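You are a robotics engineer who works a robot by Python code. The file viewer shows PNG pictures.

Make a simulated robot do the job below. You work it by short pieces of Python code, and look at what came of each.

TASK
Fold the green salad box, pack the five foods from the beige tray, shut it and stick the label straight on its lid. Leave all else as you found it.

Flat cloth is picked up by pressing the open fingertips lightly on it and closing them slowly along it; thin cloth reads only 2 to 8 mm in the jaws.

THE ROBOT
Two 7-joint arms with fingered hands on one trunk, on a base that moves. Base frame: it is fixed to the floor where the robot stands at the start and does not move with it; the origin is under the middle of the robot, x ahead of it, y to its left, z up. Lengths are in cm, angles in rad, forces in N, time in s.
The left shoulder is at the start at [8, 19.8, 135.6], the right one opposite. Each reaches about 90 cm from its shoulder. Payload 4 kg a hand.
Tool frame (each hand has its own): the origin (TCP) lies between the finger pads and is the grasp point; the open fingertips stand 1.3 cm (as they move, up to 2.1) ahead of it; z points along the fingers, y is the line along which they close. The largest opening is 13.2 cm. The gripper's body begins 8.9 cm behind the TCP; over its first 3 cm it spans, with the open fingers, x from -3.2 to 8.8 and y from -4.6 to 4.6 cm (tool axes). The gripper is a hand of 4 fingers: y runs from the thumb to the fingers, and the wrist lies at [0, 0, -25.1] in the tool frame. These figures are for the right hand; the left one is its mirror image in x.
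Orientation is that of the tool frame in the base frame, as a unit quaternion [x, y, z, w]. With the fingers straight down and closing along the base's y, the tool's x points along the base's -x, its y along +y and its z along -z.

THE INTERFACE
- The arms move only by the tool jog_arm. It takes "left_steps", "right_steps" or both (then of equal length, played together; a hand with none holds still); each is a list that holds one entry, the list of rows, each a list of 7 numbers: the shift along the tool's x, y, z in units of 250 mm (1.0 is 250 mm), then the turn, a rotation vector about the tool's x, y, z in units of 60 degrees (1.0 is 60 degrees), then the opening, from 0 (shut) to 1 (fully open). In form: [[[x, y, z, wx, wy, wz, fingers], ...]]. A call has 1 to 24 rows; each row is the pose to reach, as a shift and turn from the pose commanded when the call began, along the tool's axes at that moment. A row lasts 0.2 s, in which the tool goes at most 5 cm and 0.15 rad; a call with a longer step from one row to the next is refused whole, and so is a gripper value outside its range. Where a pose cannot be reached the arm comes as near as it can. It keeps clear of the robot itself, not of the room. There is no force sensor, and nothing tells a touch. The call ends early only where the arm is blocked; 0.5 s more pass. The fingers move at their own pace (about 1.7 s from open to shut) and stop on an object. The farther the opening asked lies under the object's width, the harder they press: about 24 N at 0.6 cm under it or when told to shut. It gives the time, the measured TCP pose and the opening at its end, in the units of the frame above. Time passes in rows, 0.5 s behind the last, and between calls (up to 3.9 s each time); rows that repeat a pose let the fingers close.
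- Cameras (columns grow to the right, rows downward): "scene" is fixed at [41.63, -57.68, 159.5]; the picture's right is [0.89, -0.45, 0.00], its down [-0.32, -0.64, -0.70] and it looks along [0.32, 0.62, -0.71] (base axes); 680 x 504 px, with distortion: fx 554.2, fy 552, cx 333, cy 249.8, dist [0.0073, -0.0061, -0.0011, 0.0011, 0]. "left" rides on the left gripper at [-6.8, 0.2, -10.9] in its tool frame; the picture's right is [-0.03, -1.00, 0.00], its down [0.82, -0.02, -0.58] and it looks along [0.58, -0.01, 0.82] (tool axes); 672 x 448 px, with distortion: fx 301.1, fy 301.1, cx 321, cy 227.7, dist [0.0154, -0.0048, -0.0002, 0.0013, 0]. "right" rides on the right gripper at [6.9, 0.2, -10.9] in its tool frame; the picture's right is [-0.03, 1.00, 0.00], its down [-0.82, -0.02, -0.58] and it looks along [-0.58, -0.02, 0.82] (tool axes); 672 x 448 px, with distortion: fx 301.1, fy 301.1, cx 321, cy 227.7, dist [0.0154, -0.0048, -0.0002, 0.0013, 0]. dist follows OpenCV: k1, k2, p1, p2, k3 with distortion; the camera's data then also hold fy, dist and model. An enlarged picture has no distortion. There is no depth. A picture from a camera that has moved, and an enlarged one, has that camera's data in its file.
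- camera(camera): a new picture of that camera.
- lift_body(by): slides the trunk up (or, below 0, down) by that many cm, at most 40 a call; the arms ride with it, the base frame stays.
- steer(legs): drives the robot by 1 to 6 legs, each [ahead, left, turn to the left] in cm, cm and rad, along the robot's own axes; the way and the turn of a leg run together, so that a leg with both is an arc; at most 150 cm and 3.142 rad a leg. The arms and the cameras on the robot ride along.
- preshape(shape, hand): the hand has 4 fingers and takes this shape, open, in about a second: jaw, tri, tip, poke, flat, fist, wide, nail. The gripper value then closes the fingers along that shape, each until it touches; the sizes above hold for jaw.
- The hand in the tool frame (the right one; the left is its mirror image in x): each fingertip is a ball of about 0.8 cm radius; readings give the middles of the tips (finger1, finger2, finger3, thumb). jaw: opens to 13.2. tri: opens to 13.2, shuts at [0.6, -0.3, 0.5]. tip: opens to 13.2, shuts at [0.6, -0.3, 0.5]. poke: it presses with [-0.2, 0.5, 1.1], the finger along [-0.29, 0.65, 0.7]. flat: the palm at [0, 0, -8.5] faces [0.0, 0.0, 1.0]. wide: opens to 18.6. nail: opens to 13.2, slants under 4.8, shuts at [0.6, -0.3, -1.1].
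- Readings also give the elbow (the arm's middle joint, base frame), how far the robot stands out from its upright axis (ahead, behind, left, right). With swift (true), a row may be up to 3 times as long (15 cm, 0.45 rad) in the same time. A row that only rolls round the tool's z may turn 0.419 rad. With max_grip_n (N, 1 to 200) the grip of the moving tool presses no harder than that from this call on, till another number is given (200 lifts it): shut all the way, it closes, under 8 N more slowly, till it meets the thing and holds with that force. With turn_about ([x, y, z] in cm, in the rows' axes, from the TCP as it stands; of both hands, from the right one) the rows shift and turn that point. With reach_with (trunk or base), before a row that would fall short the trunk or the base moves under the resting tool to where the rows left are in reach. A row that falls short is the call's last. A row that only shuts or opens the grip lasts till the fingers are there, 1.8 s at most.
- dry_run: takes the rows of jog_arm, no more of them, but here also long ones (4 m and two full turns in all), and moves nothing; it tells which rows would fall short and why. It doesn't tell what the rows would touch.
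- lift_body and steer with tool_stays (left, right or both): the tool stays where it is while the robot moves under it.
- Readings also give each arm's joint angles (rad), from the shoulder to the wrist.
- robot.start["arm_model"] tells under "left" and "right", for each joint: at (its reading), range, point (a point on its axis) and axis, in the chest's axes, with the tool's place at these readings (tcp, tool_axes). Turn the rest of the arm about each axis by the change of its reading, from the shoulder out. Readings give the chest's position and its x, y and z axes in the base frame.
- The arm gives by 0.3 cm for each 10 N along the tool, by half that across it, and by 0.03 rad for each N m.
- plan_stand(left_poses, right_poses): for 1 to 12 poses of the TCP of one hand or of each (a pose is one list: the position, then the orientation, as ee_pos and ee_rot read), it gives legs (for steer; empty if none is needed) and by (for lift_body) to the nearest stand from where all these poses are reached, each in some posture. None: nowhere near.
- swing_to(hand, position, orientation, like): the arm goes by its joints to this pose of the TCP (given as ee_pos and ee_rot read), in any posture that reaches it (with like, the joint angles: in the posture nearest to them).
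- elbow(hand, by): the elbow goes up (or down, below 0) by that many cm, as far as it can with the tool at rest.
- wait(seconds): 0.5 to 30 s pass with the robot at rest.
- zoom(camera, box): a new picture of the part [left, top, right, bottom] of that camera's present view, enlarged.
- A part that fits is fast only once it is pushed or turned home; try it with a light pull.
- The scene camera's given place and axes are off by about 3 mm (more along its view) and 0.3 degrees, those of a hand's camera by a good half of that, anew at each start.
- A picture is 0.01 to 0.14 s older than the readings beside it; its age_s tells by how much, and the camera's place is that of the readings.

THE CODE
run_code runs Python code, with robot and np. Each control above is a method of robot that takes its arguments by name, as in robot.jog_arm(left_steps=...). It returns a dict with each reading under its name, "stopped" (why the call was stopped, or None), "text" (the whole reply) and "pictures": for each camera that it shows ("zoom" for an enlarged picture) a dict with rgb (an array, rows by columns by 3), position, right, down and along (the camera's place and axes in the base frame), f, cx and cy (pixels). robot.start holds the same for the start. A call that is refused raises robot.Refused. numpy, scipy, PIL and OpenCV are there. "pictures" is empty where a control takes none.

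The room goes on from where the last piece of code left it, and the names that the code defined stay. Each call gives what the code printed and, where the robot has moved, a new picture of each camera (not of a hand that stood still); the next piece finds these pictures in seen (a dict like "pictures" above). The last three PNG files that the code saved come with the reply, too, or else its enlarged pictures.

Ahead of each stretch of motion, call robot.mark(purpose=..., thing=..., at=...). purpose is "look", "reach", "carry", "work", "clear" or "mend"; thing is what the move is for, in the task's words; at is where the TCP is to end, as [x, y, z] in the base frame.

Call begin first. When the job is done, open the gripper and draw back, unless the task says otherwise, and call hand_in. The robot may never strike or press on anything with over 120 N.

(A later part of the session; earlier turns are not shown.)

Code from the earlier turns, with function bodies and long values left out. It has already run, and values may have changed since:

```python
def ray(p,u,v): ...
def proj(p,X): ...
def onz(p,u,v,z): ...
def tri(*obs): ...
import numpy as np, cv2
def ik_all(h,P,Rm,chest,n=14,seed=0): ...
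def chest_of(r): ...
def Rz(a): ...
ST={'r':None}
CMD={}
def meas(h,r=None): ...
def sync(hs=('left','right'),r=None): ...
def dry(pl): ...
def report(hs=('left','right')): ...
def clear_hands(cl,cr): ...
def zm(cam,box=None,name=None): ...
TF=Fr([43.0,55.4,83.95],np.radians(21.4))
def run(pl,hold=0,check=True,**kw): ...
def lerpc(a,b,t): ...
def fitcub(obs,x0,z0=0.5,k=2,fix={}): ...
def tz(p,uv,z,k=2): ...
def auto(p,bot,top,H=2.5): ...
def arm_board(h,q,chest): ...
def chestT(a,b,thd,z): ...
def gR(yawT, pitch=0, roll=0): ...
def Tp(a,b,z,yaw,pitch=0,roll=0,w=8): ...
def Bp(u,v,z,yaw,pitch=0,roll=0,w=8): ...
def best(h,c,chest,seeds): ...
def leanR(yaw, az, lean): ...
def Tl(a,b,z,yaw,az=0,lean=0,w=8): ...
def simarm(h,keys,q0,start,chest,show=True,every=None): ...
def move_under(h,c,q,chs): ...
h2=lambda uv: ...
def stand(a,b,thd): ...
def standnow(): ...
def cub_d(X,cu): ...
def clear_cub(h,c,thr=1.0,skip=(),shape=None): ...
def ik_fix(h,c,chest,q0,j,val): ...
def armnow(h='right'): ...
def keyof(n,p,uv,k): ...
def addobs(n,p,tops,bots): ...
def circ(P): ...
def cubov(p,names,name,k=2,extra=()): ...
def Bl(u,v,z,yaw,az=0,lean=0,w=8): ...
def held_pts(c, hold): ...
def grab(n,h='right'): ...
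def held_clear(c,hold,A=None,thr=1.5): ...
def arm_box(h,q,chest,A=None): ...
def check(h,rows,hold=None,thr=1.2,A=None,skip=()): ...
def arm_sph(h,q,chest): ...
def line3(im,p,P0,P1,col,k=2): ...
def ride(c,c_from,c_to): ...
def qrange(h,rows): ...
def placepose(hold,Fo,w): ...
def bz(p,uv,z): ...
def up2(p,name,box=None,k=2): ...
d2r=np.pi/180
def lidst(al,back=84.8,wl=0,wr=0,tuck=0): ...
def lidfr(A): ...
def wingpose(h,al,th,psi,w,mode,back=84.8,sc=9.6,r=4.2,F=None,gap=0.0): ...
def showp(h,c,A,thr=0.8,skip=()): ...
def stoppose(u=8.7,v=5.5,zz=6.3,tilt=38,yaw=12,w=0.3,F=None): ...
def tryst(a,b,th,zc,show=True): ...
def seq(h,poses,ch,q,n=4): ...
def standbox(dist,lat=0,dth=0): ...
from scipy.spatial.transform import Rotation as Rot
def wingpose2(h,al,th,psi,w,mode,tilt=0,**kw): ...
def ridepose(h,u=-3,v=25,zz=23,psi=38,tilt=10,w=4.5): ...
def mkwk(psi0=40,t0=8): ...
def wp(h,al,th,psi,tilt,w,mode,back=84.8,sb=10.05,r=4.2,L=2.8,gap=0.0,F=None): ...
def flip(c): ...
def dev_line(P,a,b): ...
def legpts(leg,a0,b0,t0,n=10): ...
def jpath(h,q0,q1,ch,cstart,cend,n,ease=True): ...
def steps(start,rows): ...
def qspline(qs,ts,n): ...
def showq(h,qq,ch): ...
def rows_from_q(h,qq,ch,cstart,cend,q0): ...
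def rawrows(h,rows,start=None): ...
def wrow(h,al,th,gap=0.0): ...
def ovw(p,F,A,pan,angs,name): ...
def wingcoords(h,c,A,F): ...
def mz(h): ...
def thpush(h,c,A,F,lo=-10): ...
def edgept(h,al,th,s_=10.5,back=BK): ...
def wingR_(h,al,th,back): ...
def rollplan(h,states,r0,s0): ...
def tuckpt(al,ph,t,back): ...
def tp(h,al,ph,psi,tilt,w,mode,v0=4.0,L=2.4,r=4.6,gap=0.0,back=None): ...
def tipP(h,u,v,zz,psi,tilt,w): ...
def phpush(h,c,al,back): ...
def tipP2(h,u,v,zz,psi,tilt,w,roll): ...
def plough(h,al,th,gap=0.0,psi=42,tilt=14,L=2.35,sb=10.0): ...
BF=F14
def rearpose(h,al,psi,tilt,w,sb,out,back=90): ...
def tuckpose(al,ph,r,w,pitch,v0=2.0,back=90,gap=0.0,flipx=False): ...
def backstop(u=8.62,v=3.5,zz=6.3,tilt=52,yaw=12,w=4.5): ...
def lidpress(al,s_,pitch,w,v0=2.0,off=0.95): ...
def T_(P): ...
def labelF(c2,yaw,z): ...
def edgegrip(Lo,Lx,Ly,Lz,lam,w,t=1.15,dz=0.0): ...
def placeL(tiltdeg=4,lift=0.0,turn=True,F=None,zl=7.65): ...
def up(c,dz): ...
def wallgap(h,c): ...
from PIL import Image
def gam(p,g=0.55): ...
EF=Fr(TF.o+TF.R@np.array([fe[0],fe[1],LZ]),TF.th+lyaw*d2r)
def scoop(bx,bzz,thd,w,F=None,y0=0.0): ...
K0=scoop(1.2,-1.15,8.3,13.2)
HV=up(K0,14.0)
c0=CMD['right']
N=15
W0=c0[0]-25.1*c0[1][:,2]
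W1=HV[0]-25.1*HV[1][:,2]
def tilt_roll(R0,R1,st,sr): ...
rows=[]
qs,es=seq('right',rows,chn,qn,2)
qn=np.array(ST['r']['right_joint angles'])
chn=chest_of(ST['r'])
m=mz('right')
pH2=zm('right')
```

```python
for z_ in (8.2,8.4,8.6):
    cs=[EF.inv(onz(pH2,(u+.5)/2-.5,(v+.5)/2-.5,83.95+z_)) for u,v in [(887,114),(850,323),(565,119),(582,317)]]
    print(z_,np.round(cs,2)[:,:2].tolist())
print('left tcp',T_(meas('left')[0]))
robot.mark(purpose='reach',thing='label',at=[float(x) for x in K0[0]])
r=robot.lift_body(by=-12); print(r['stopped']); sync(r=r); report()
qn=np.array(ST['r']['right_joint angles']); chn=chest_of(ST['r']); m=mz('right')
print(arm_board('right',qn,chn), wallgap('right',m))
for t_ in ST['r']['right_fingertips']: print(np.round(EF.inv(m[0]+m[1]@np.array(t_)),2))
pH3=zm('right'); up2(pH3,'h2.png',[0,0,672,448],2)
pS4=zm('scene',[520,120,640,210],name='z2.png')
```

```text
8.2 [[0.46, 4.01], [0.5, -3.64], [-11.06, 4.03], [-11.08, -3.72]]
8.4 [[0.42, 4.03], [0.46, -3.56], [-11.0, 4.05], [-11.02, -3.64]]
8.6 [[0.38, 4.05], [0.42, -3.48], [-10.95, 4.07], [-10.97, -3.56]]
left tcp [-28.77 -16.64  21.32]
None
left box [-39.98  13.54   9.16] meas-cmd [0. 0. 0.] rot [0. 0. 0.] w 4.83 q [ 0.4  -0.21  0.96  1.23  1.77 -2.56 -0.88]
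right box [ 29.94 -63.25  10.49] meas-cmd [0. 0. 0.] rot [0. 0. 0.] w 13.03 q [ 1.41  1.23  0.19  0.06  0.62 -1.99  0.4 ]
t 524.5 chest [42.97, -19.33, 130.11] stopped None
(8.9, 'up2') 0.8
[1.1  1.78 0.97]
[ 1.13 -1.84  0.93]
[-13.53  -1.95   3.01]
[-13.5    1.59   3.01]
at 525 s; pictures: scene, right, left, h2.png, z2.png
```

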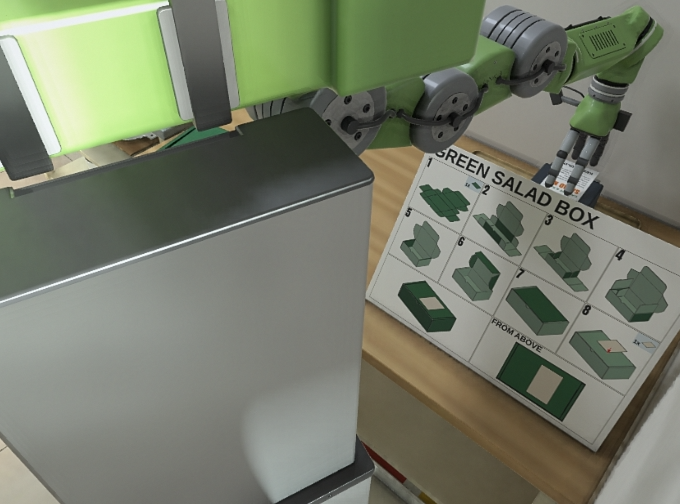

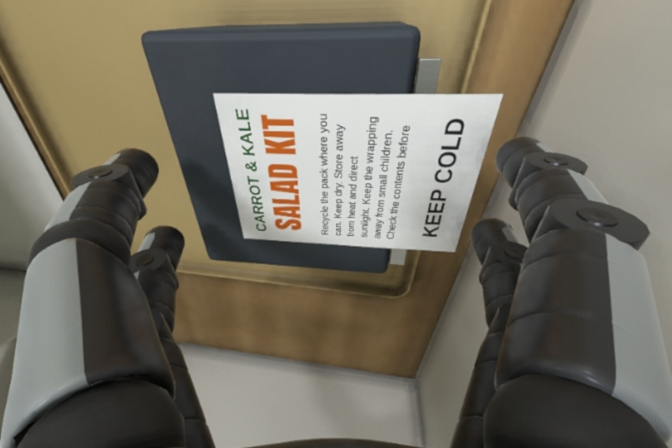

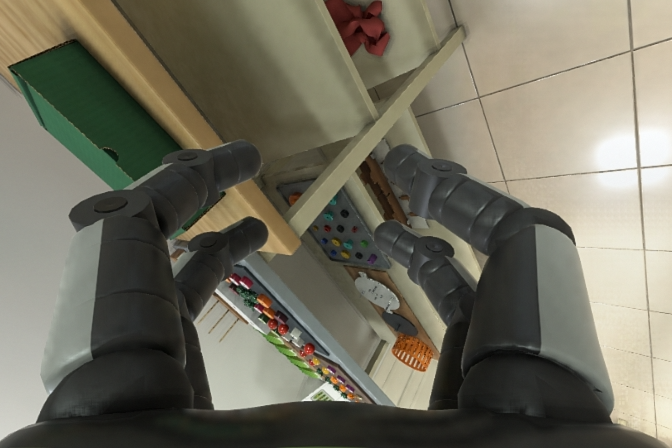

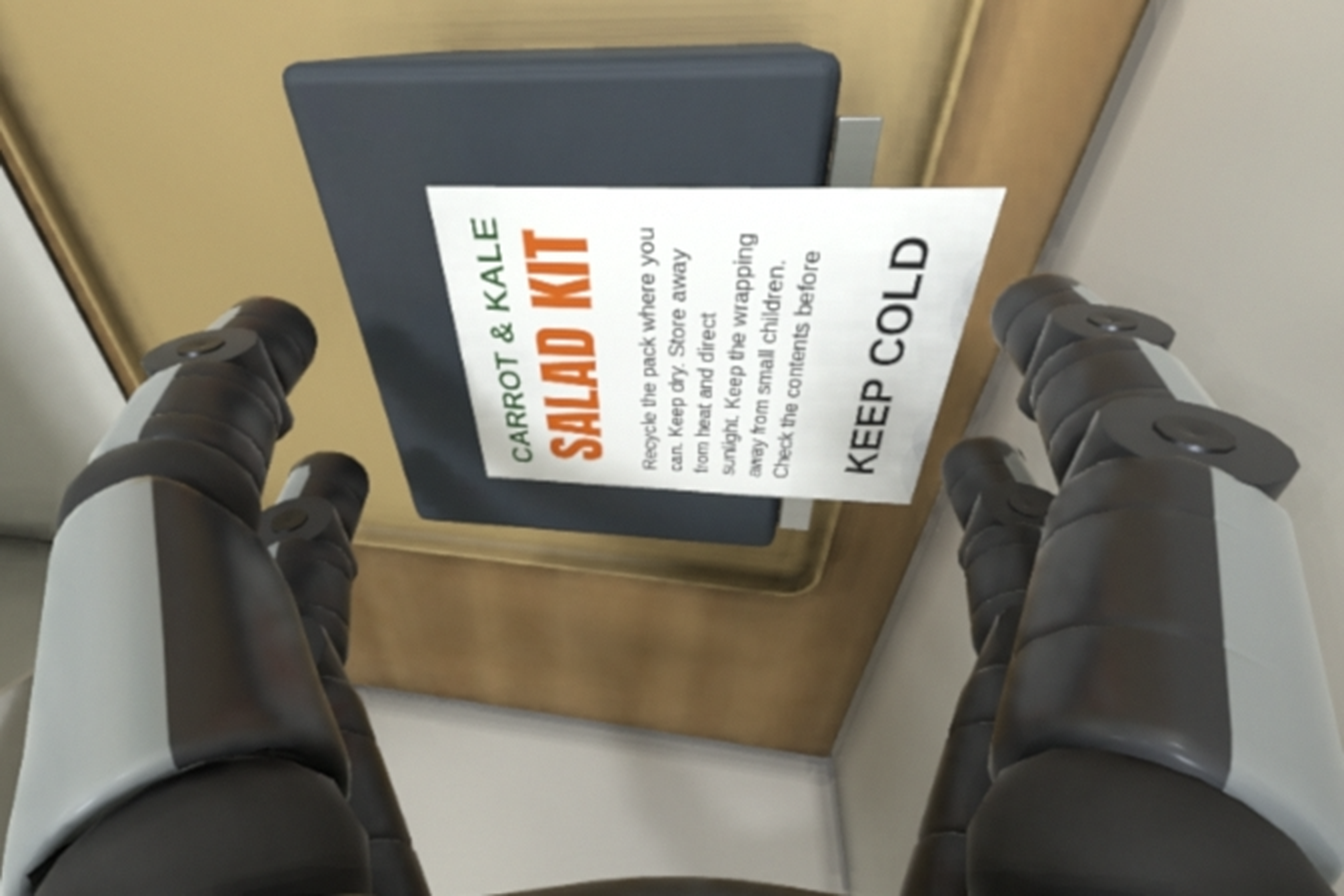

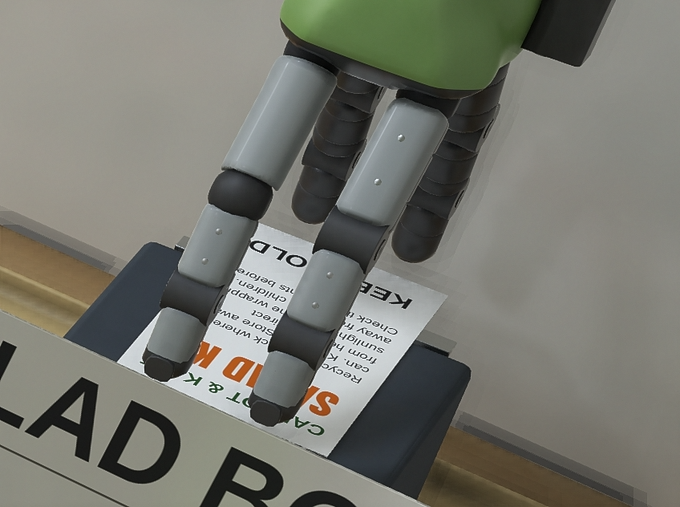

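```python
from scipy.optimize import least_squares
pf1=zm('right',[455,115,590,205]); pf2=zm('right',[435,200,570,290]); pf3=zm('right',[80,130,215,220]); pf4=zm('right',[110,205,245,295])
Image.fromarray(np.vstack([np.hstack([gam(pf3),gam(pf1)]),np.hstack([gam(pf4),gam(pf2)])])).save('z1.png')
tips=np.array(ST['r']['right_fingertips']); print(tips)
for p_,t_,o_ in [(pf1,0,(672,0)),(pf2,1,(672,448)),(pf4,2,(0,448)),(pf3,3,(0,0))]:
    print(np.round(np.ravel(proj(p_,m[0]+m[1]@tips[t_]))+o_))
for nm_,a_,b_ in [('freeL',(887,114),(1005,187)),('freeR',(850,323),(910,504)),('frL',(565,119),(426,186)),('frR',(582,317),(487,476))]:
    X_,res=tri((pH2,(a_[0]+.5)/2-.5,(a_[1]+.5)/2-.5),(pH3,(b_[0]+.5)/2-.5,(b_[1]+.5)/2-.5)); print(nm_,np.round(EF.inv(X_),2),np.round(res,2))
```

```text
[[ 1.87  7.36  0.5 ]
 [-1.75  7.38  0.52]
 [-1.81 -7.42  0.52]
 [ 1.73 -7.38  0.53]]
[920. 235.]
[893. 623.]
[270. 630.]
[285. 214.]
freeL [0.42 4.13 0.43] [0.08 0.08]
freeR [ 0.53 -3.54  0.17] [0.07 0.07]
frL [-11.09   4.03  -0.13] [0.01 0.01]
frR [-11.05  -3.73   0.01] [0.03 0.03]
at 525 s; pictures: z1.png
```

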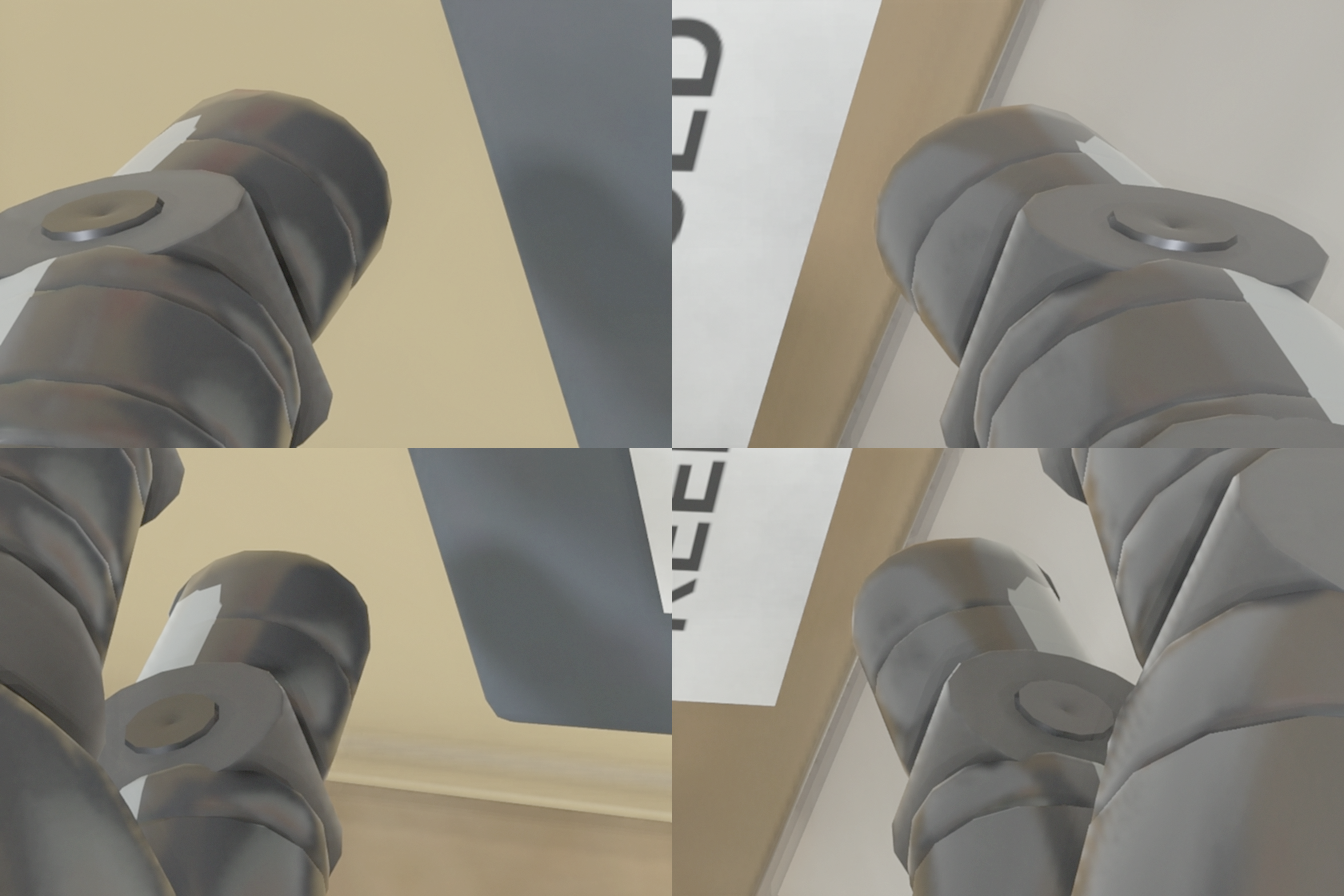

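```python
CMD['right']=(m[0],m[1],13.2)
ks_=[(1.15,0.0,8.3,13.2),(1.15,-0.8,8.3,13.2),(1.1,-1.1,8.3,13.2),(0.85,-1.0,8.5,13.2),(0.62,-0.65,8.8,13.2),(0.45,-0.1,9.2,13.2),(0.25,0.45,9.6,13.2)]
rows=[scoop(*k,y0=0.1) for k in ks_]
qs,es=seq('right',rows,chn,qn,2)
print([(wallgap('right',c),arm_board('right',q,chn)[0]) for c,q in zip(rows,qs)],es.max())
robot.mark(purpose='reach',thing='label',at=[float(x) for x in rows[-1][0]])
run({'right':rows})
def tipsE():
    m=mz('right')
    for t_ in ST['r']['right_fingertips']: print(np.round(EF.inv(m[0]+m[1]@np.array(t_)),2),t_)
    print(arm_board('right',np.array(ST['r']['right_joint angles']),chest_of(ST['r'])),wallgap('right',m))
tipsE()
pH4=zm('right',[330,70,630,270],name='z1.png'); pS4=zm('scene',[530,135,630,210],name='z2.png')
```

```text
[(np.float64(0.7), 8.5), (np.float64(0.7), 8.1), (np.float64(0.7), 8.0), (np.float64(0.9), 8.0), (np.float64(1.0), 8.2), (np.float64(1.0), 8.3), (np.float64(1.0), 8.2)] 0.010873237762298904
left box [-39.91  13.54   9.02] meas-cmd [ 0.07 -0.   -0.14] rot [0.03 0.29 0.18] w 4.83 q [ 0.4  -0.23  1.    1.22  1.78 -2.57 -0.87]
right box [ 29.1  -62.79  10.  ] meas-cmd [-0.02  0.16 -0.18] rot [-0.01 -0.05 -0.2 ] w 13.1 q [ 1.41  1.07  0.28  0.25  0.74 -2.21  0.53]
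t 527.2 chest [43.01, -19.36, 129.42] stopped None
[0.15 1.99 0.28] [1.76, 7.33, 0.51]
[ 0.19 -1.52  0.26] [-1.75, 7.38, 0.52]
[-14.41  -1.53   2.72] [-1.81, -7.42, 0.52]
[-14.36   2.01   2.7 ] [1.73, -7.38, 0.53]
(5.2, 'up2') 1.0
at 527 s; pictures: scene, right, z1.png, z2.png
```

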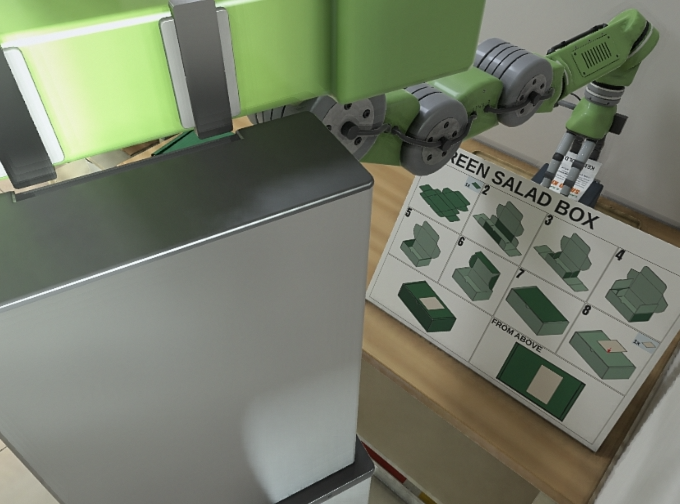

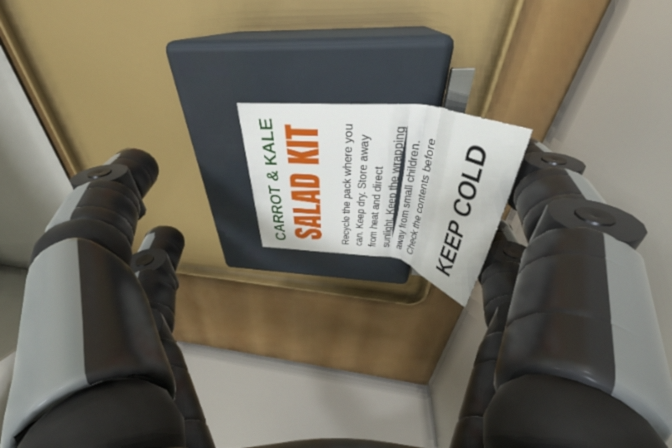

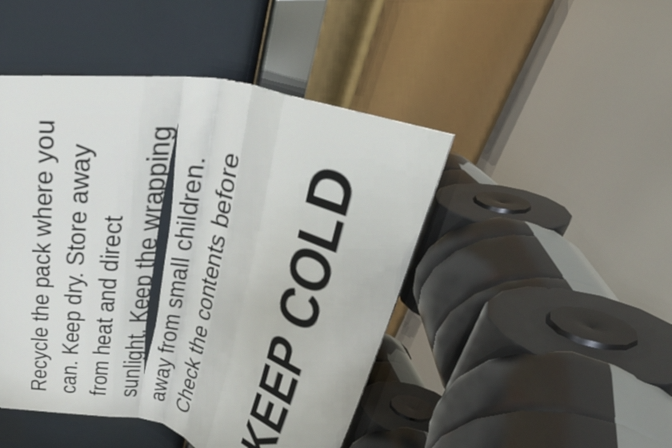

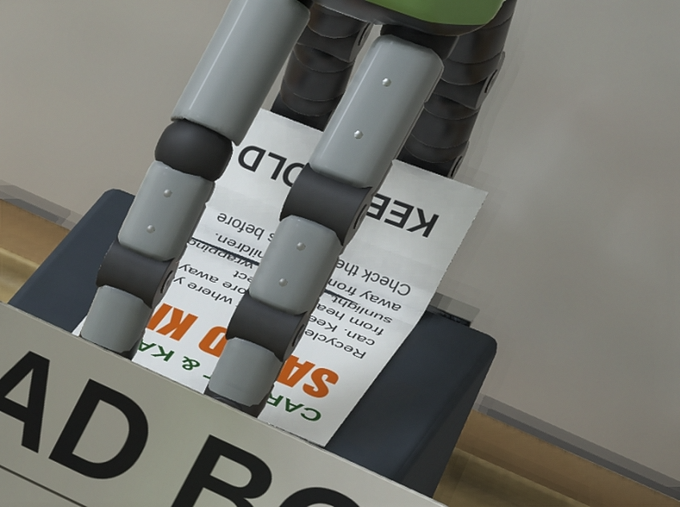

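```python
pH5=zm('right'); up2(pH5,'h2.png',[200,60,620,340],3)
print([np.round(EF.inv(onz(pH5,u,v,83.95+8.15)),2) for u,v in [(237,103),(262,247)]])
for nm_,a_,b_ in [('freeL',(532,127),(260,109)),('freeR',(464,306),(488,192)),('kinkR',(412,265),(415,326))]:
    X_,res=tri((pH5,*a_),(pS4,*b_)); print(nm_,np.round(EF.inv(X_),2),np.round(res,2))
def onplaneE(p,uv,y):
    o,d=ray(p,*uv); o=EF.inv(o); d=EF.R.T@d; return np.round(o+d*(y-o[1])/d[1],2)
print('near edge',[onplaneE(pH5,uv,4.05).tolist() for uv in [(237,103),(385,103),(425,104),(445,108),(490,118),(532,127)]])
print('far edge',[onplaneE(pH5,uv,-3.65).tolist() for uv in [(262,247),(380,256),(402,260),(412,266),(440,287),(464,306)]])
```

```text
[array([-10.94,   3.94,  -0.05]), array([-10.97,  -3.92,  -0.05])]
freeL [0.19 3.41 1.59] [0.29 0.29]
freeR [-0.63 -3.88  2.59] [0.17 0.17]
kinkR [-2.81 -4.07 -0.63] [0.6 0.6]
near edge [[-10.72, 4.05, 0.41], [-4.77, 4.05, 0.12], [-3.29, 4.05, 0.22], [-2.66, 4.05, 0.78], [-1.48, 4.05, 1.99], [-0.58, 4.05, 2.88]]
far edge [[-10.83, -3.65, 0.26], [-4.29, -3.65, 0.14], [-3.16, -3.65, 0.31], [-2.69, -3.65, 0.7], [-1.52, -3.65, 1.99], [-0.67, -3.65, 3.0]]
at 527 s; pictures: h2.png
```

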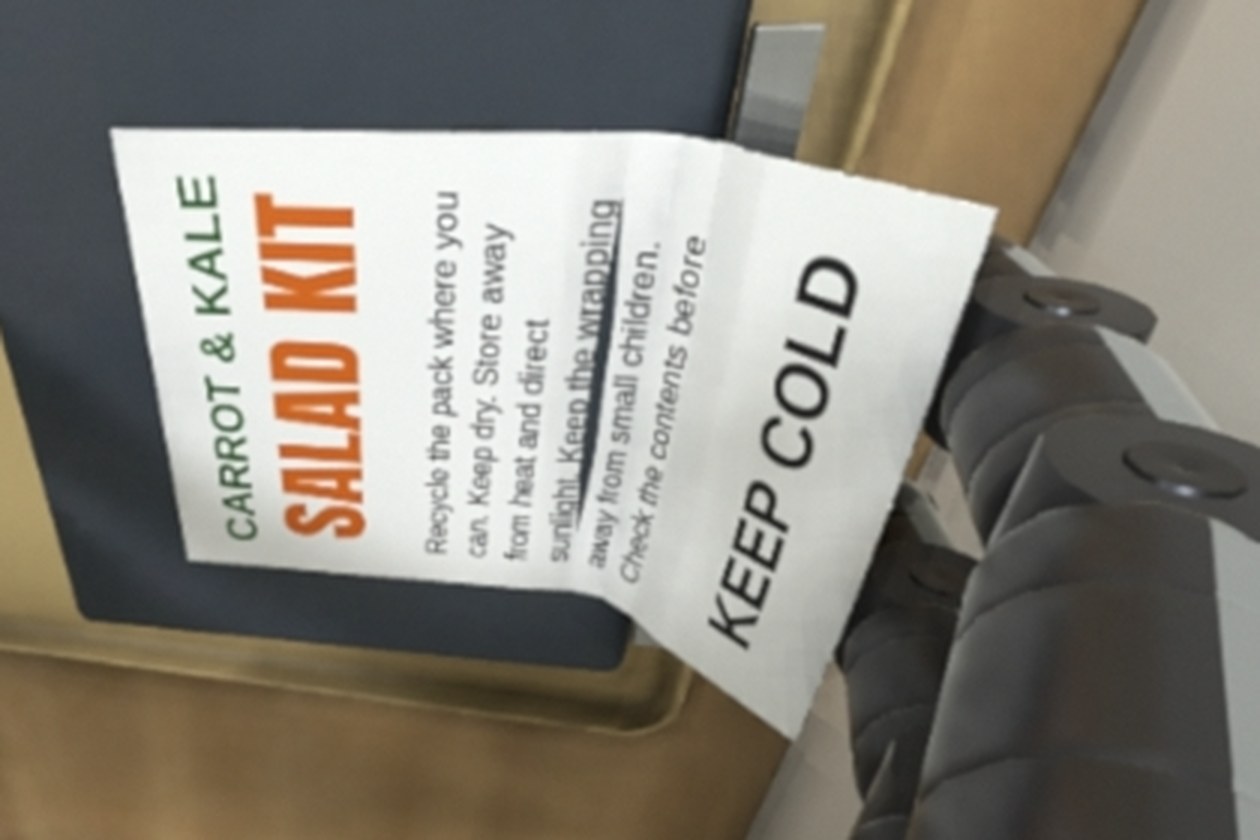

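```python
m=mz('right'); CMD['right']=(m[0],m[1],13.2); qn=np.array(ST['r']['right_joint angles']); chn=chest_of(ST['r'])
N=15; rows=[]
for i in range(1,N+1):
    s=i/N; w_=13.2*(1-s)
    bx=np.interp(s,[0,0.3,0.6,1],[0.2,-0.9,-1.85,-2.95]); bz_=np.interp(s,[0,0.3,0.6,1],[0.3,1.15,1.75,2.25])
    th=np.degrees(np.arcsin((-2.55-bx+w_/2+0.8)/25.6))
    rows.append(scoop(bx,bz_,th,w_,y0=0.15))
qs,es=seq('right',rows,chn,qn,2)
print([(float(wallgap('right',c)),arm_board('right',q,chn)[0]) for c,q in zip(rows,qs)],es.max(),steps(CMD['right'],rows))
robot.mark(purpose='reach',thing='label',at=[float(x) for x in rows[-1][0]])
run({'right':rows+[rows[-1]]},max_grip_n=15)
tipsE()
pH6=zm('right'); up2(pH6,'h2.png',[120,40,540,320],3); pS4=zm('scene',[530,135,630,210],name='z2.png')
```

```text
[(0.6, 5.9), (0.7, 5.8), (0.7, 5.8), (0.7, 5.7), (0.7, 5.7), (0.7, 5.6), (0.7, 5.6), (0.7, 5.5), (0.7, 5.5), (0.7, 5.4), (0.7, 5.4), (0.7, 5.3), (0.8, 5.3), (0.8, 5.2), (0.8, 5.2)] 0.002807216820376171 [0.29 0.01]
left box [-39.91  13.54   9.02] meas-cmd [ 0.07 -0.   -0.14] rot [0.17 0.17 0.14] w 4.83 q [ 0.4  -0.23  1.    1.22  1.78 -2.57 -0.87]
right box [ 32.37 -63.24  10.89] meas-cmd [ 0.03 -0.02  0.1 ] rot [0.02 0.3  0.15] w 0.0 q [ 1.41  1.13  0.19  0.32  0.69 -2.08  0.45]
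t 530.9 chest [43.01, -19.36, 129.43] stopped None
[-2.88  1.94  2.26] [1.8, 0.85, 0.59]
[-2.93 -1.71  2.21] [-1.85, 0.8, 0.64]
[-4.39 -1.67  2.28] [-1.8, -0.66, 0.65]
[-4.33  2.02  2.37] [1.89, -0.6, 0.55]
(5.6, 'up2') 0.6
at 531 s; pictures: scene, right, h2.png, z2.png
```

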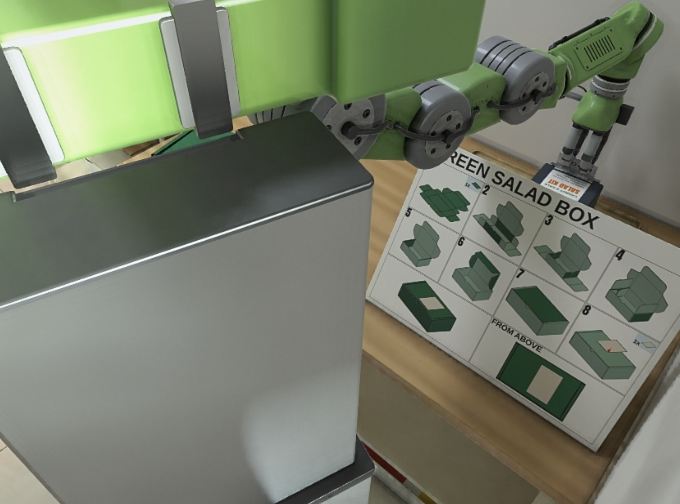

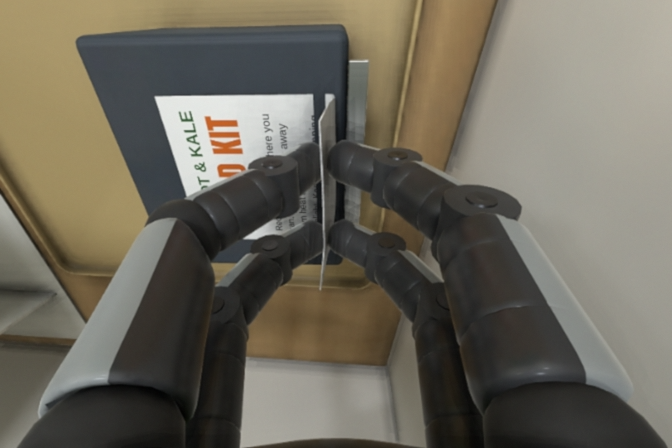

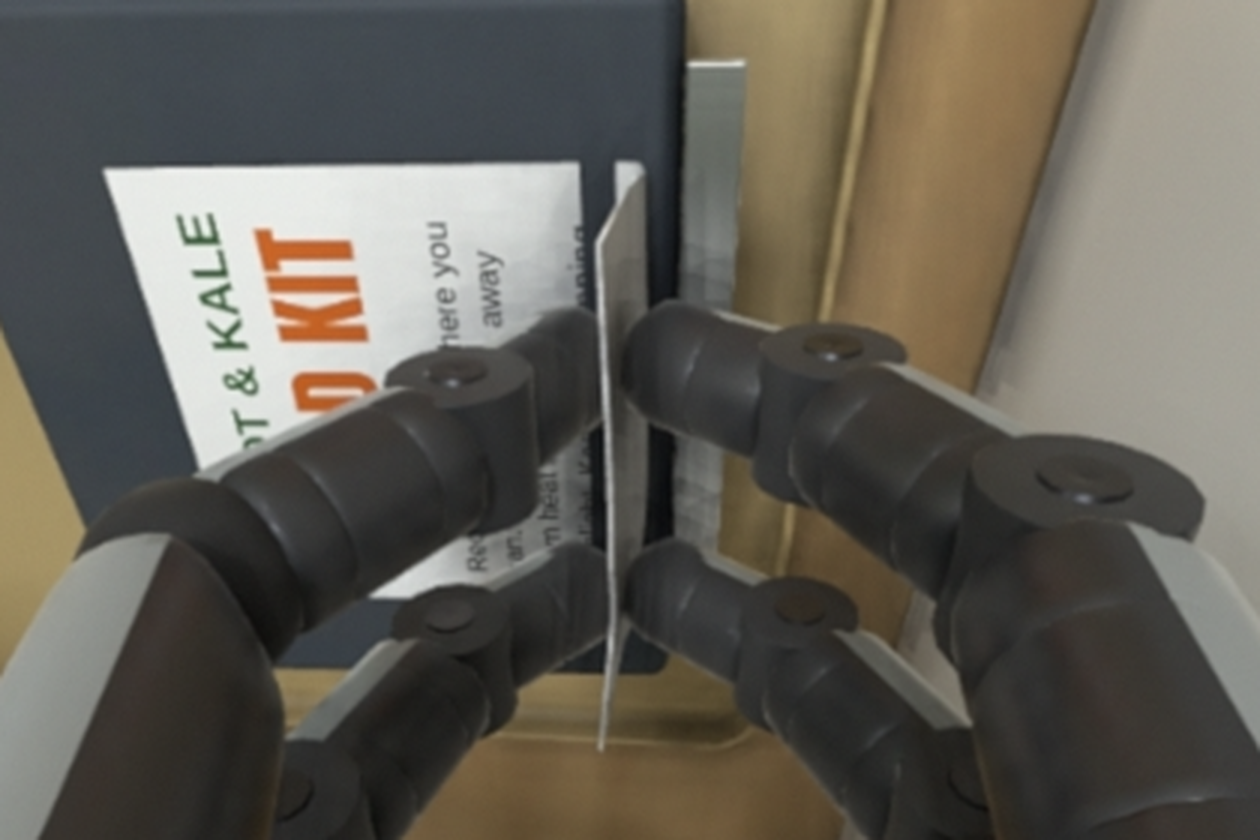

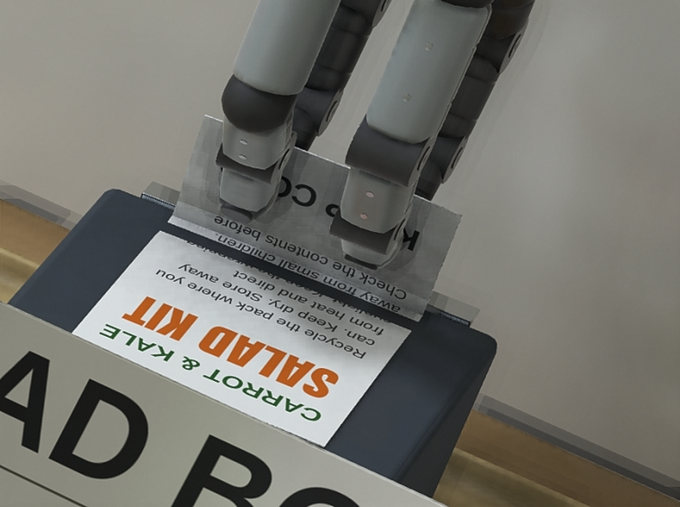

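```python
m=mz('right'); CMD['right']=(m[0],m[1],0.0); qn=np.array(ST['r']['right_joint angles']); chn=chest_of(ST['r'])
p0=EF.inv(m[0]+m[1][:,2]*0.55); print(p0)
path=np.array([(0,0),(-0.05,0.6),(-0.25,1.3),(-0.6,2.0),(-1.05,2.7),(-1.6,3.4),(-2.2,4.1),(-2.85,4.8),(-3.55,5.5),(-4.3,6.2),(-5.0,6.9),(-5.6,7.7),(-6.1,8.7),(-6.4,9.9)])
rows=[]
for dx,dz in path[1:]:
    px=p0[0]+dx; th=np.degrees(np.arcsin((np.interp(dz,[0,10],[-2.6,-3.0])-px)/25.6))
    c=scoop(0,0,th,0.0); rows.append((EF.o+EF.R@np.array([px,p0[1],p0[2]+dz])-c[1][:,2]*0.55,c[1],0.0))
qs,es=seq('right',rows,chn,qn,2)
print([(float(wallgap('right',c)),arm_board('right',q,chn)[0]) for c,q in zip(rows,qs)],es.max(),steps(CMD['right'],rows))
robot.mark(purpose='work',thing='label: peel it off the dispenser',at=[float(x) for x in rows[-1][0]])
run({'right':rows},max_grip_n=20)
tipsE()
pH7=zm('right'); up2(pH7,'h2.png',[120,0,540,320],3); pS4=zm('scene',[510,90,660,210],name='z2.png')
```

```text
[-3.73  0.13  2.34]
[(0.8, 5.3), (0.9, 5.5), (0.9, 5.8), (0.9, 6.1), (0.9, 6.4), (1.0, 6.9), (1.0, 7.3), (1.0, 7.8), (1.0, 8.4), (1.1, 9.0), (1.1, 9.5), (1.1, 9.8), (1.2, 10.0)] 0.004191970505413736 [1.23 0.03]
left box [-39.92  13.56   9.  ] meas-cmd [ 0.05  0.01 -0.16] rot [0.17 0.17 0.14] w 4.83 q [ 0.4  -0.23  0.99  1.22  1.76 -2.55 -0.9 ]
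right box [ 26.11 -62.76  20.64] meas-cmd [-0.01 -0.14 -0.13] rot [-0.01 -0.19  0.04] w 0.0 q [ 1.41  1.12  0.5   0.14  1.08 -2.71  0.88]
t 534.0 chest [42.87, -19.21, 130.23] stopped None
[-9.52  1.78 12.1 ] [1.79, 0.58, 0.4]
[-9.52 -1.81 12.07] [-1.8, 0.59, 0.42]
[-10.37  -1.84  12.38] [-1.83, -0.31, 0.36]
[-10.41   1.84  12.44] [1.85, -0.37, 0.31]
(9.6, 'up2') 1.3
at 534 s; pictures: scene, right, h2.png, z2.png
```

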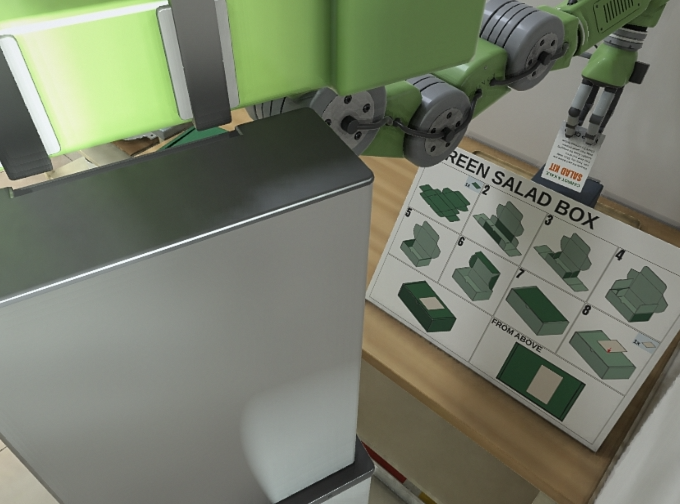

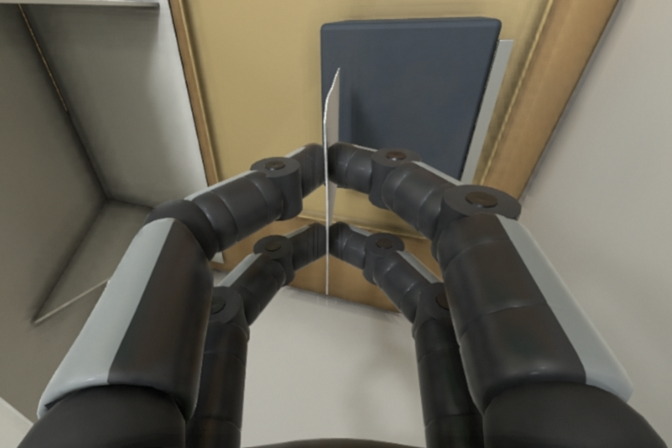

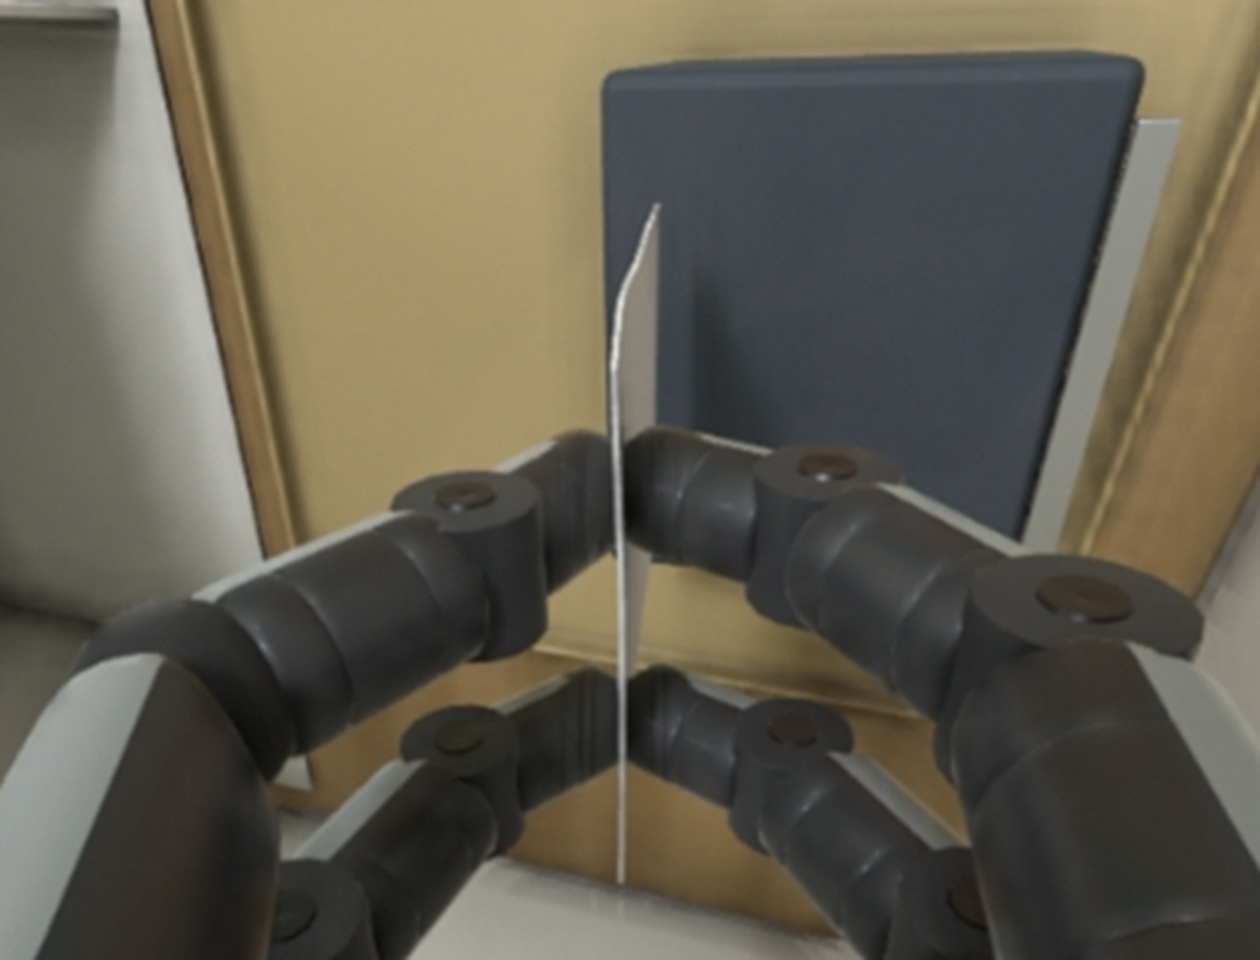

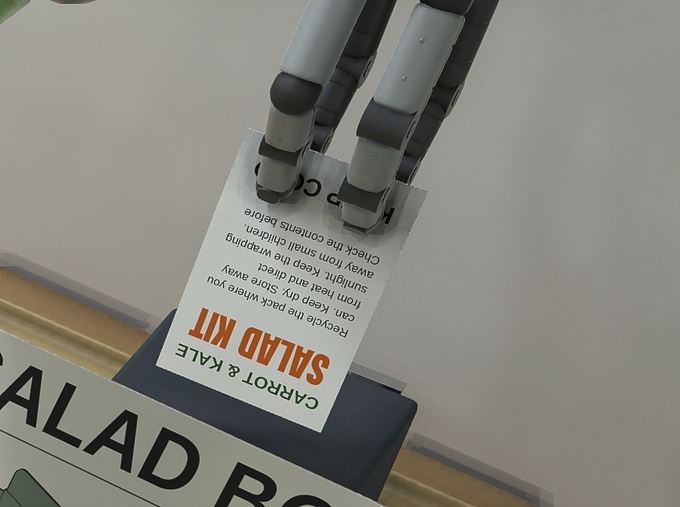

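```python
m=mz('right')
def intool(p,uv,m,y=0.1):
    o,d=ray(p,*uv); o=m[1].T@(o-m[0]); d=m[1].T@d; return o+d*(y-o[1])/d[1]
for nm_,uv,y_ in [('topL',(251,129),0.1),('topR',(428,190),0.1),('botL',(156,367),0.6),('botR',(321,432),0.6)]:
    print(nm_,np.round(intool(pS4,uv,m,y_),2))
for nm_,a_,b_ in [('botL',(339.3,67.3),(156,367)),('topL',(324,121),(251,129)),('topR',(326.7,294),(428,190))]:
    X_,res=tri((pH7,*a_),(pS4,*b_)); print(nm_,np.round(m[1].T@(X_-m[0]),2),np.round(res,2))
for t_ in ST['r']['right_fingertips']: print(np.round(proj(pS4,m[0]+m[1]@np.array(t_))))
ZL=7.6
def layR(pu,pz,p,w=0.0,F=None,v0=-2.0):
    """pinch point at (pu,v0,ZL+pz), fingers pointing along +u and down by p"""
    F=F or BF; p=p*d2r; z=np.array([np.cos(p),0,-np.sin(p)]); y=np.array([-np.sin(p),0,-np.cos(p)]); x=np.cross(y,z)
    return (F.o+F.R@(np.array([pu,v0,ZL+pz])-z*0.5),F.R@np.column_stack([x,y,z]),w)
def pressL(u,v,zz,lean,w,F=None,side=0,sg=1):
    """left hand from above; pair nearer the box's front at u; lean toward +u; side lean toward +v"""
    F=F or BF; z=np.array([0,0,-1.]); x=np.array([-1.,0,0])*sg; y=np.cross(z,x); R_=np.column_stack([x,y,z])
    R_=Rot.from_rotvec([-side*d2r,0,0]).as_matrix()@Rot.from_rotvec([0,lean*d2r,0]).as_matrix()@R_
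    return (F.o+F.R@(np.array([u,v,ZL+zz])-R_@np.array([1.8*sg,0,0.5])),F.R@R_,w)
R0_=layR(-3.0,9,35); R1_=layR(-3.2,1.9,55); L1_=pressL(2.0,-2,0.8,0,3.5)
print(T_(BF.o),(BF.th-TF.th)/d2r)
for st_ in [(-33.3,-34.3,11.7),(-36,-34,15),(-38,-30,10),(-34,-42,28)]:
  for zc in (130,142):
    ch=chestT(*st_,zc); print(st_,zc)
    for h,c in (('right',R0_),('right',R1_),('left',L1_)):
        sols=ik_all(h,c[0],c[1],ch); qq=[np.array(s_[0] if isinstance(s_,tuple) else s_) for s_ in sols]
        print('   ',h,[np.round(q,2).tolist() for q in qq][:3])
```

```text
topL [ 3.69  0.1  -1.  ]
topR [-3.77  0.1  -1.05]
botL [ 3.68  0.6  10.3 ]
botR [-3.86  0.6  10.22]
botL [ 3.92  1.4  10.61] [0.08 0.08]
topL [ 3.86  0.34 -0.89] [0.13 0.13]
topR [-3.83  0.24 -1.1 ] [0.11 0.11]
[[285. 174.]]
[[368. 204.]]
[[364. 208.]]
[[278. 176.]]
[ 12.77 -23.74   0.2 ] 8.970046221803397
(-33.3, -34.3, 11.7) 130
    right [[-0.92, -0.45, 0.63, 2.07, -0.12, -1.91, -1.83], [-0.92, -0.6, 0.84, 1.94, 1.82, 1.84, 0.15]]
    right [[-0.74, -0.43, 0.78, 1.84, 1.99, 2.11, -0.09], [-0.74, -0.27, 0.52, 2.0, 0.35, -2.21, -1.76]]
    left [[-0.45, 0.01, 1.44, 0.34, 0.81, -2.26, 2.79], [-0.45, 0.03, 1.26, 0.59, 2.22, 2.41, -2.09]]
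(-33.3, -34.3, 11.7) 142
    right [[-0.92, -0.38, 0.24, 2.03, -0.31, -1.55, -1.74], [-0.92, -0.58, 0.6, 1.81, 1.92, 1.5, 0.56]]
    right [[-0.74, -0.25, 0.22, 1.91, 0.1, -1.72, -1.86], [-0.74, -0.47, 0.63, 1.65, 2.22, 1.64, 0.29]]
    left [[-0.45, 0.03, 1.11, 0.43, 0.62, -1.92, 2.59]]
(-36, -34, 15) 130
    right [[-0.78, -0.4, 0.55, 2.12, -0.09, -1.88, -1.91], [-0.78, -0.6, 0.84, 1.94, 1.89, 1.79, 0.13]]
    right [[-0.62, -0.37, 0.68, 1.89, 2.02, 2.12, -0.16], [-0.62, -0.28, 0.53, 1.98, 0.36, -2.17, -1.83]]
    left [[-0.5, 0.25, 1.24, 0.28, 0.78, -2.2, 2.74], [-0.5, 0.25, 1.11, 0.47, 2.29, 2.31, -2.03]]
(-36, -34, 15) 142
    right [[-0.78, -0.36, 0.19, 2.06, 1.98, 1.49, 0.45], [-0.78, -0.38, 0.24, 2.03, -0.3, -1.49, -1.82]]
    right [[-0.62, -0.23, 0.19, 1.92, 2.23, 1.69, 0.18], [-0.62, -0.24, 0.22, 1.9, 0.12, -1.69, -1.93]]
    left [[-0.5, 0.27, 0.88, 0.4, 0.6, -1.89, 2.57], [-0.5, 0.32, 0.62, 0.71, 2.46, 2.03, -1.86]]
(-38, -30, 10) 130
    right [[-0.68, -0.47, 0.64, 2.08, 2.05, 1.74, -0.0], [-0.68, -0.41, 0.55, 2.14, -0.01, -1.76, -2.08]]
    right [[-0.55, -0.32, 0.63, 1.91, 2.13, 2.07, -0.25], [-0.55, -0.24, 0.49, 2.0, 0.41, -2.11, -1.98]]
    left [[-0.48, 0.32, 1.17, 0.26, 0.77, -2.18, 2.8], [-0.48, 0.33, 0.97, 0.55, 2.27, 2.35, -1.99]]
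(-38, -30, 10) 142
    right [[-0.68, -0.39, 0.23, 2.04, 2.14, 1.35, 0.36], [-0.68, -0.4, 0.25, 2.03, -0.24, -1.35, -2.02]]
    right [[-0.55, -0.22, 0.19, 1.91, 2.33, 1.63, 0.07], [-0.55, -0.16, 0.08, 1.97, 0.17, -1.64, -2.1]]
    left [[-0.48, 0.35, 0.8, 0.39, 0.6, -1.87, 2.63]]
(-34, -42, 28) 130
    right [[-0.82, -0.34, 0.56, 2.05, 1.59, 2.08, 0.08], [-0.82, -0.32, 0.53, 2.07, -0.14, -2.08, -1.66]]
    right [[-0.63, -0.38, 0.75, 1.81, 1.85, 2.22, -0.03], [-0.63, -0.21, 0.47, 1.99, 0.34, -2.32, -1.56]]
    left [[-0.57, 0.34, 1.12, 0.3, 0.78, -2.2, 2.58]]
(-34, -42, 28) 142
    right [[-0.82, -0.3, 0.22, 1.98, 1.76, 1.73, 0.52], [-0.82, -0.37, 0.34, 1.91, -0.33, -1.72, -1.55]]
    right [[-0.63, -0.2, 0.2, 1.89, 2.07, 1.83, 0.33], [-0.63, -0.22, 0.23, 1.87, 0.08, -1.82, -1.66]]
    left [[-0.57, 0.37, 0.75, 0.43, 0.6, -1.88, 2.41]]
at 534 s; pictures: none, as the robot has not moved
```

```python
S2=(-35.3,-34.5,14.0); chn=chest_of(ST['r']); chS=chestT(*S2,chn[0][2])
qn=np.array(ST['r']['right_joint angles']); qLn=np.array(ST['r']['left_joint angles'])
def pressL(u,v,zz,w,lean=0,side=0,sg=1,F=None):
    """left hand from above, jaws along u; (u,v,zz): middle of the four fingertip centres; lean toward +u, side toward +v; sg=1: camera on the -v side"""
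    F=F or BF; z=np.array([0,0,-1.]); x=np.array([0,1.,0])*sg; y=np.cross(z,x); R_=np.column_stack([x,y,z])
    R_=Rot.from_rotvec([-side*d2r,0,0]).as_matrix()@Rot.from_rotvec([0,lean*d2r,0]).as_matrix()@R_
    return (F.o+F.R@(np.array([u,v,ZL+zz])-R_[:,2]*0.5),F.R@R_,w)
R1_=layR(-3.2,1.9,55)
for sg in (1,-1):
    for lean in (0,10,20):
        c=pressL(4.0,-2,0.8,0.0,lean,0,sg); sols=ik_all('left',c[0],c[1],chS); qq=[np.array(s_[0] if isinstance(s_,tuple) else s_) for s_ in sols]
        print(sg,lean,clear_hands(c,R1_),[np.round(q,2).tolist() for q in qq if q[5]<0][:2])
print(clear_hands(pressL(4,-2,.8,0,15),layR(-3.4,1.76,50)))
leg=stand(*S2); print(leg)
for s_ in legpts(leg,-27.63,-69.64,69.3): 
    th=s_[2]*d2r; print(np.round(s_,1),'sharp a %.1f'%(s_[0]+27.5*(abs(np.cos(th))+abs(np.sin(th)))))
print('previous'); 
x0=(-32.7,-34.28,11.7)
print(qLn)
```

```text
1 0 (-0.1, 'prox-', 'mid-') [[-0.47, 0.19, 1.2, 0.42, 0.83, -2.29, 1.22]]
1 10 (0.8, 'prox-', 'mid-') [[-0.44, 0.44, 1.0, 0.29, 1.0, -2.43, 1.31]]
1 20 (1.9, 'prox-', 'mid-') [[-0.42, 0.73, 0.68, 0.2, 1.14, -2.54, 1.37]]
-1 0 (-0.1, 'prox+', 'mid-') [[-0.47, 0.19, 1.16, 0.48, 0.86, -2.32, -1.9]]
-1 10 (0.8, 'prox+', 'mid-') [[-0.44, 0.44, 0.99, 0.32, 1.01, -2.45, -1.82]]
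-1 20 (1.9, 'prox+', 'mid-') [[-0.42, 0.73, 0.67, 0.22, 1.15, -2.56, -1.75]]
(1.9, 'prox-', 'mid-')
[18.331562630600374, 32.61483924879837, -0.9651534447940073]
[-29.9 -66.7  63.8] sharp a 6.9
[-31.9 -63.5  58.2] sharp a 6.0
[-33.5 -60.1  52.7] sharp a 5.0
[-34.8 -56.6  47.2] sharp a 4.0
[-35.8 -53.   41.7] sharp a 3.0
[-36.4 -49.3  36.1] sharp a 2.0
[-36.7 -45.6  30.6] sharp a 1.0
[-36.6 -41.9  25.1] sharp a -0.0
[-36.1 -38.1  19.5] sharp a -1.0
[-35.3 -34.5  14. ] sharp a -2.0
previous
[ 0.4  -0.23  0.99  1.22  1.76 -2.55 -0.9 ]
at 534 s; pictures: none, as the robot has not moved
```

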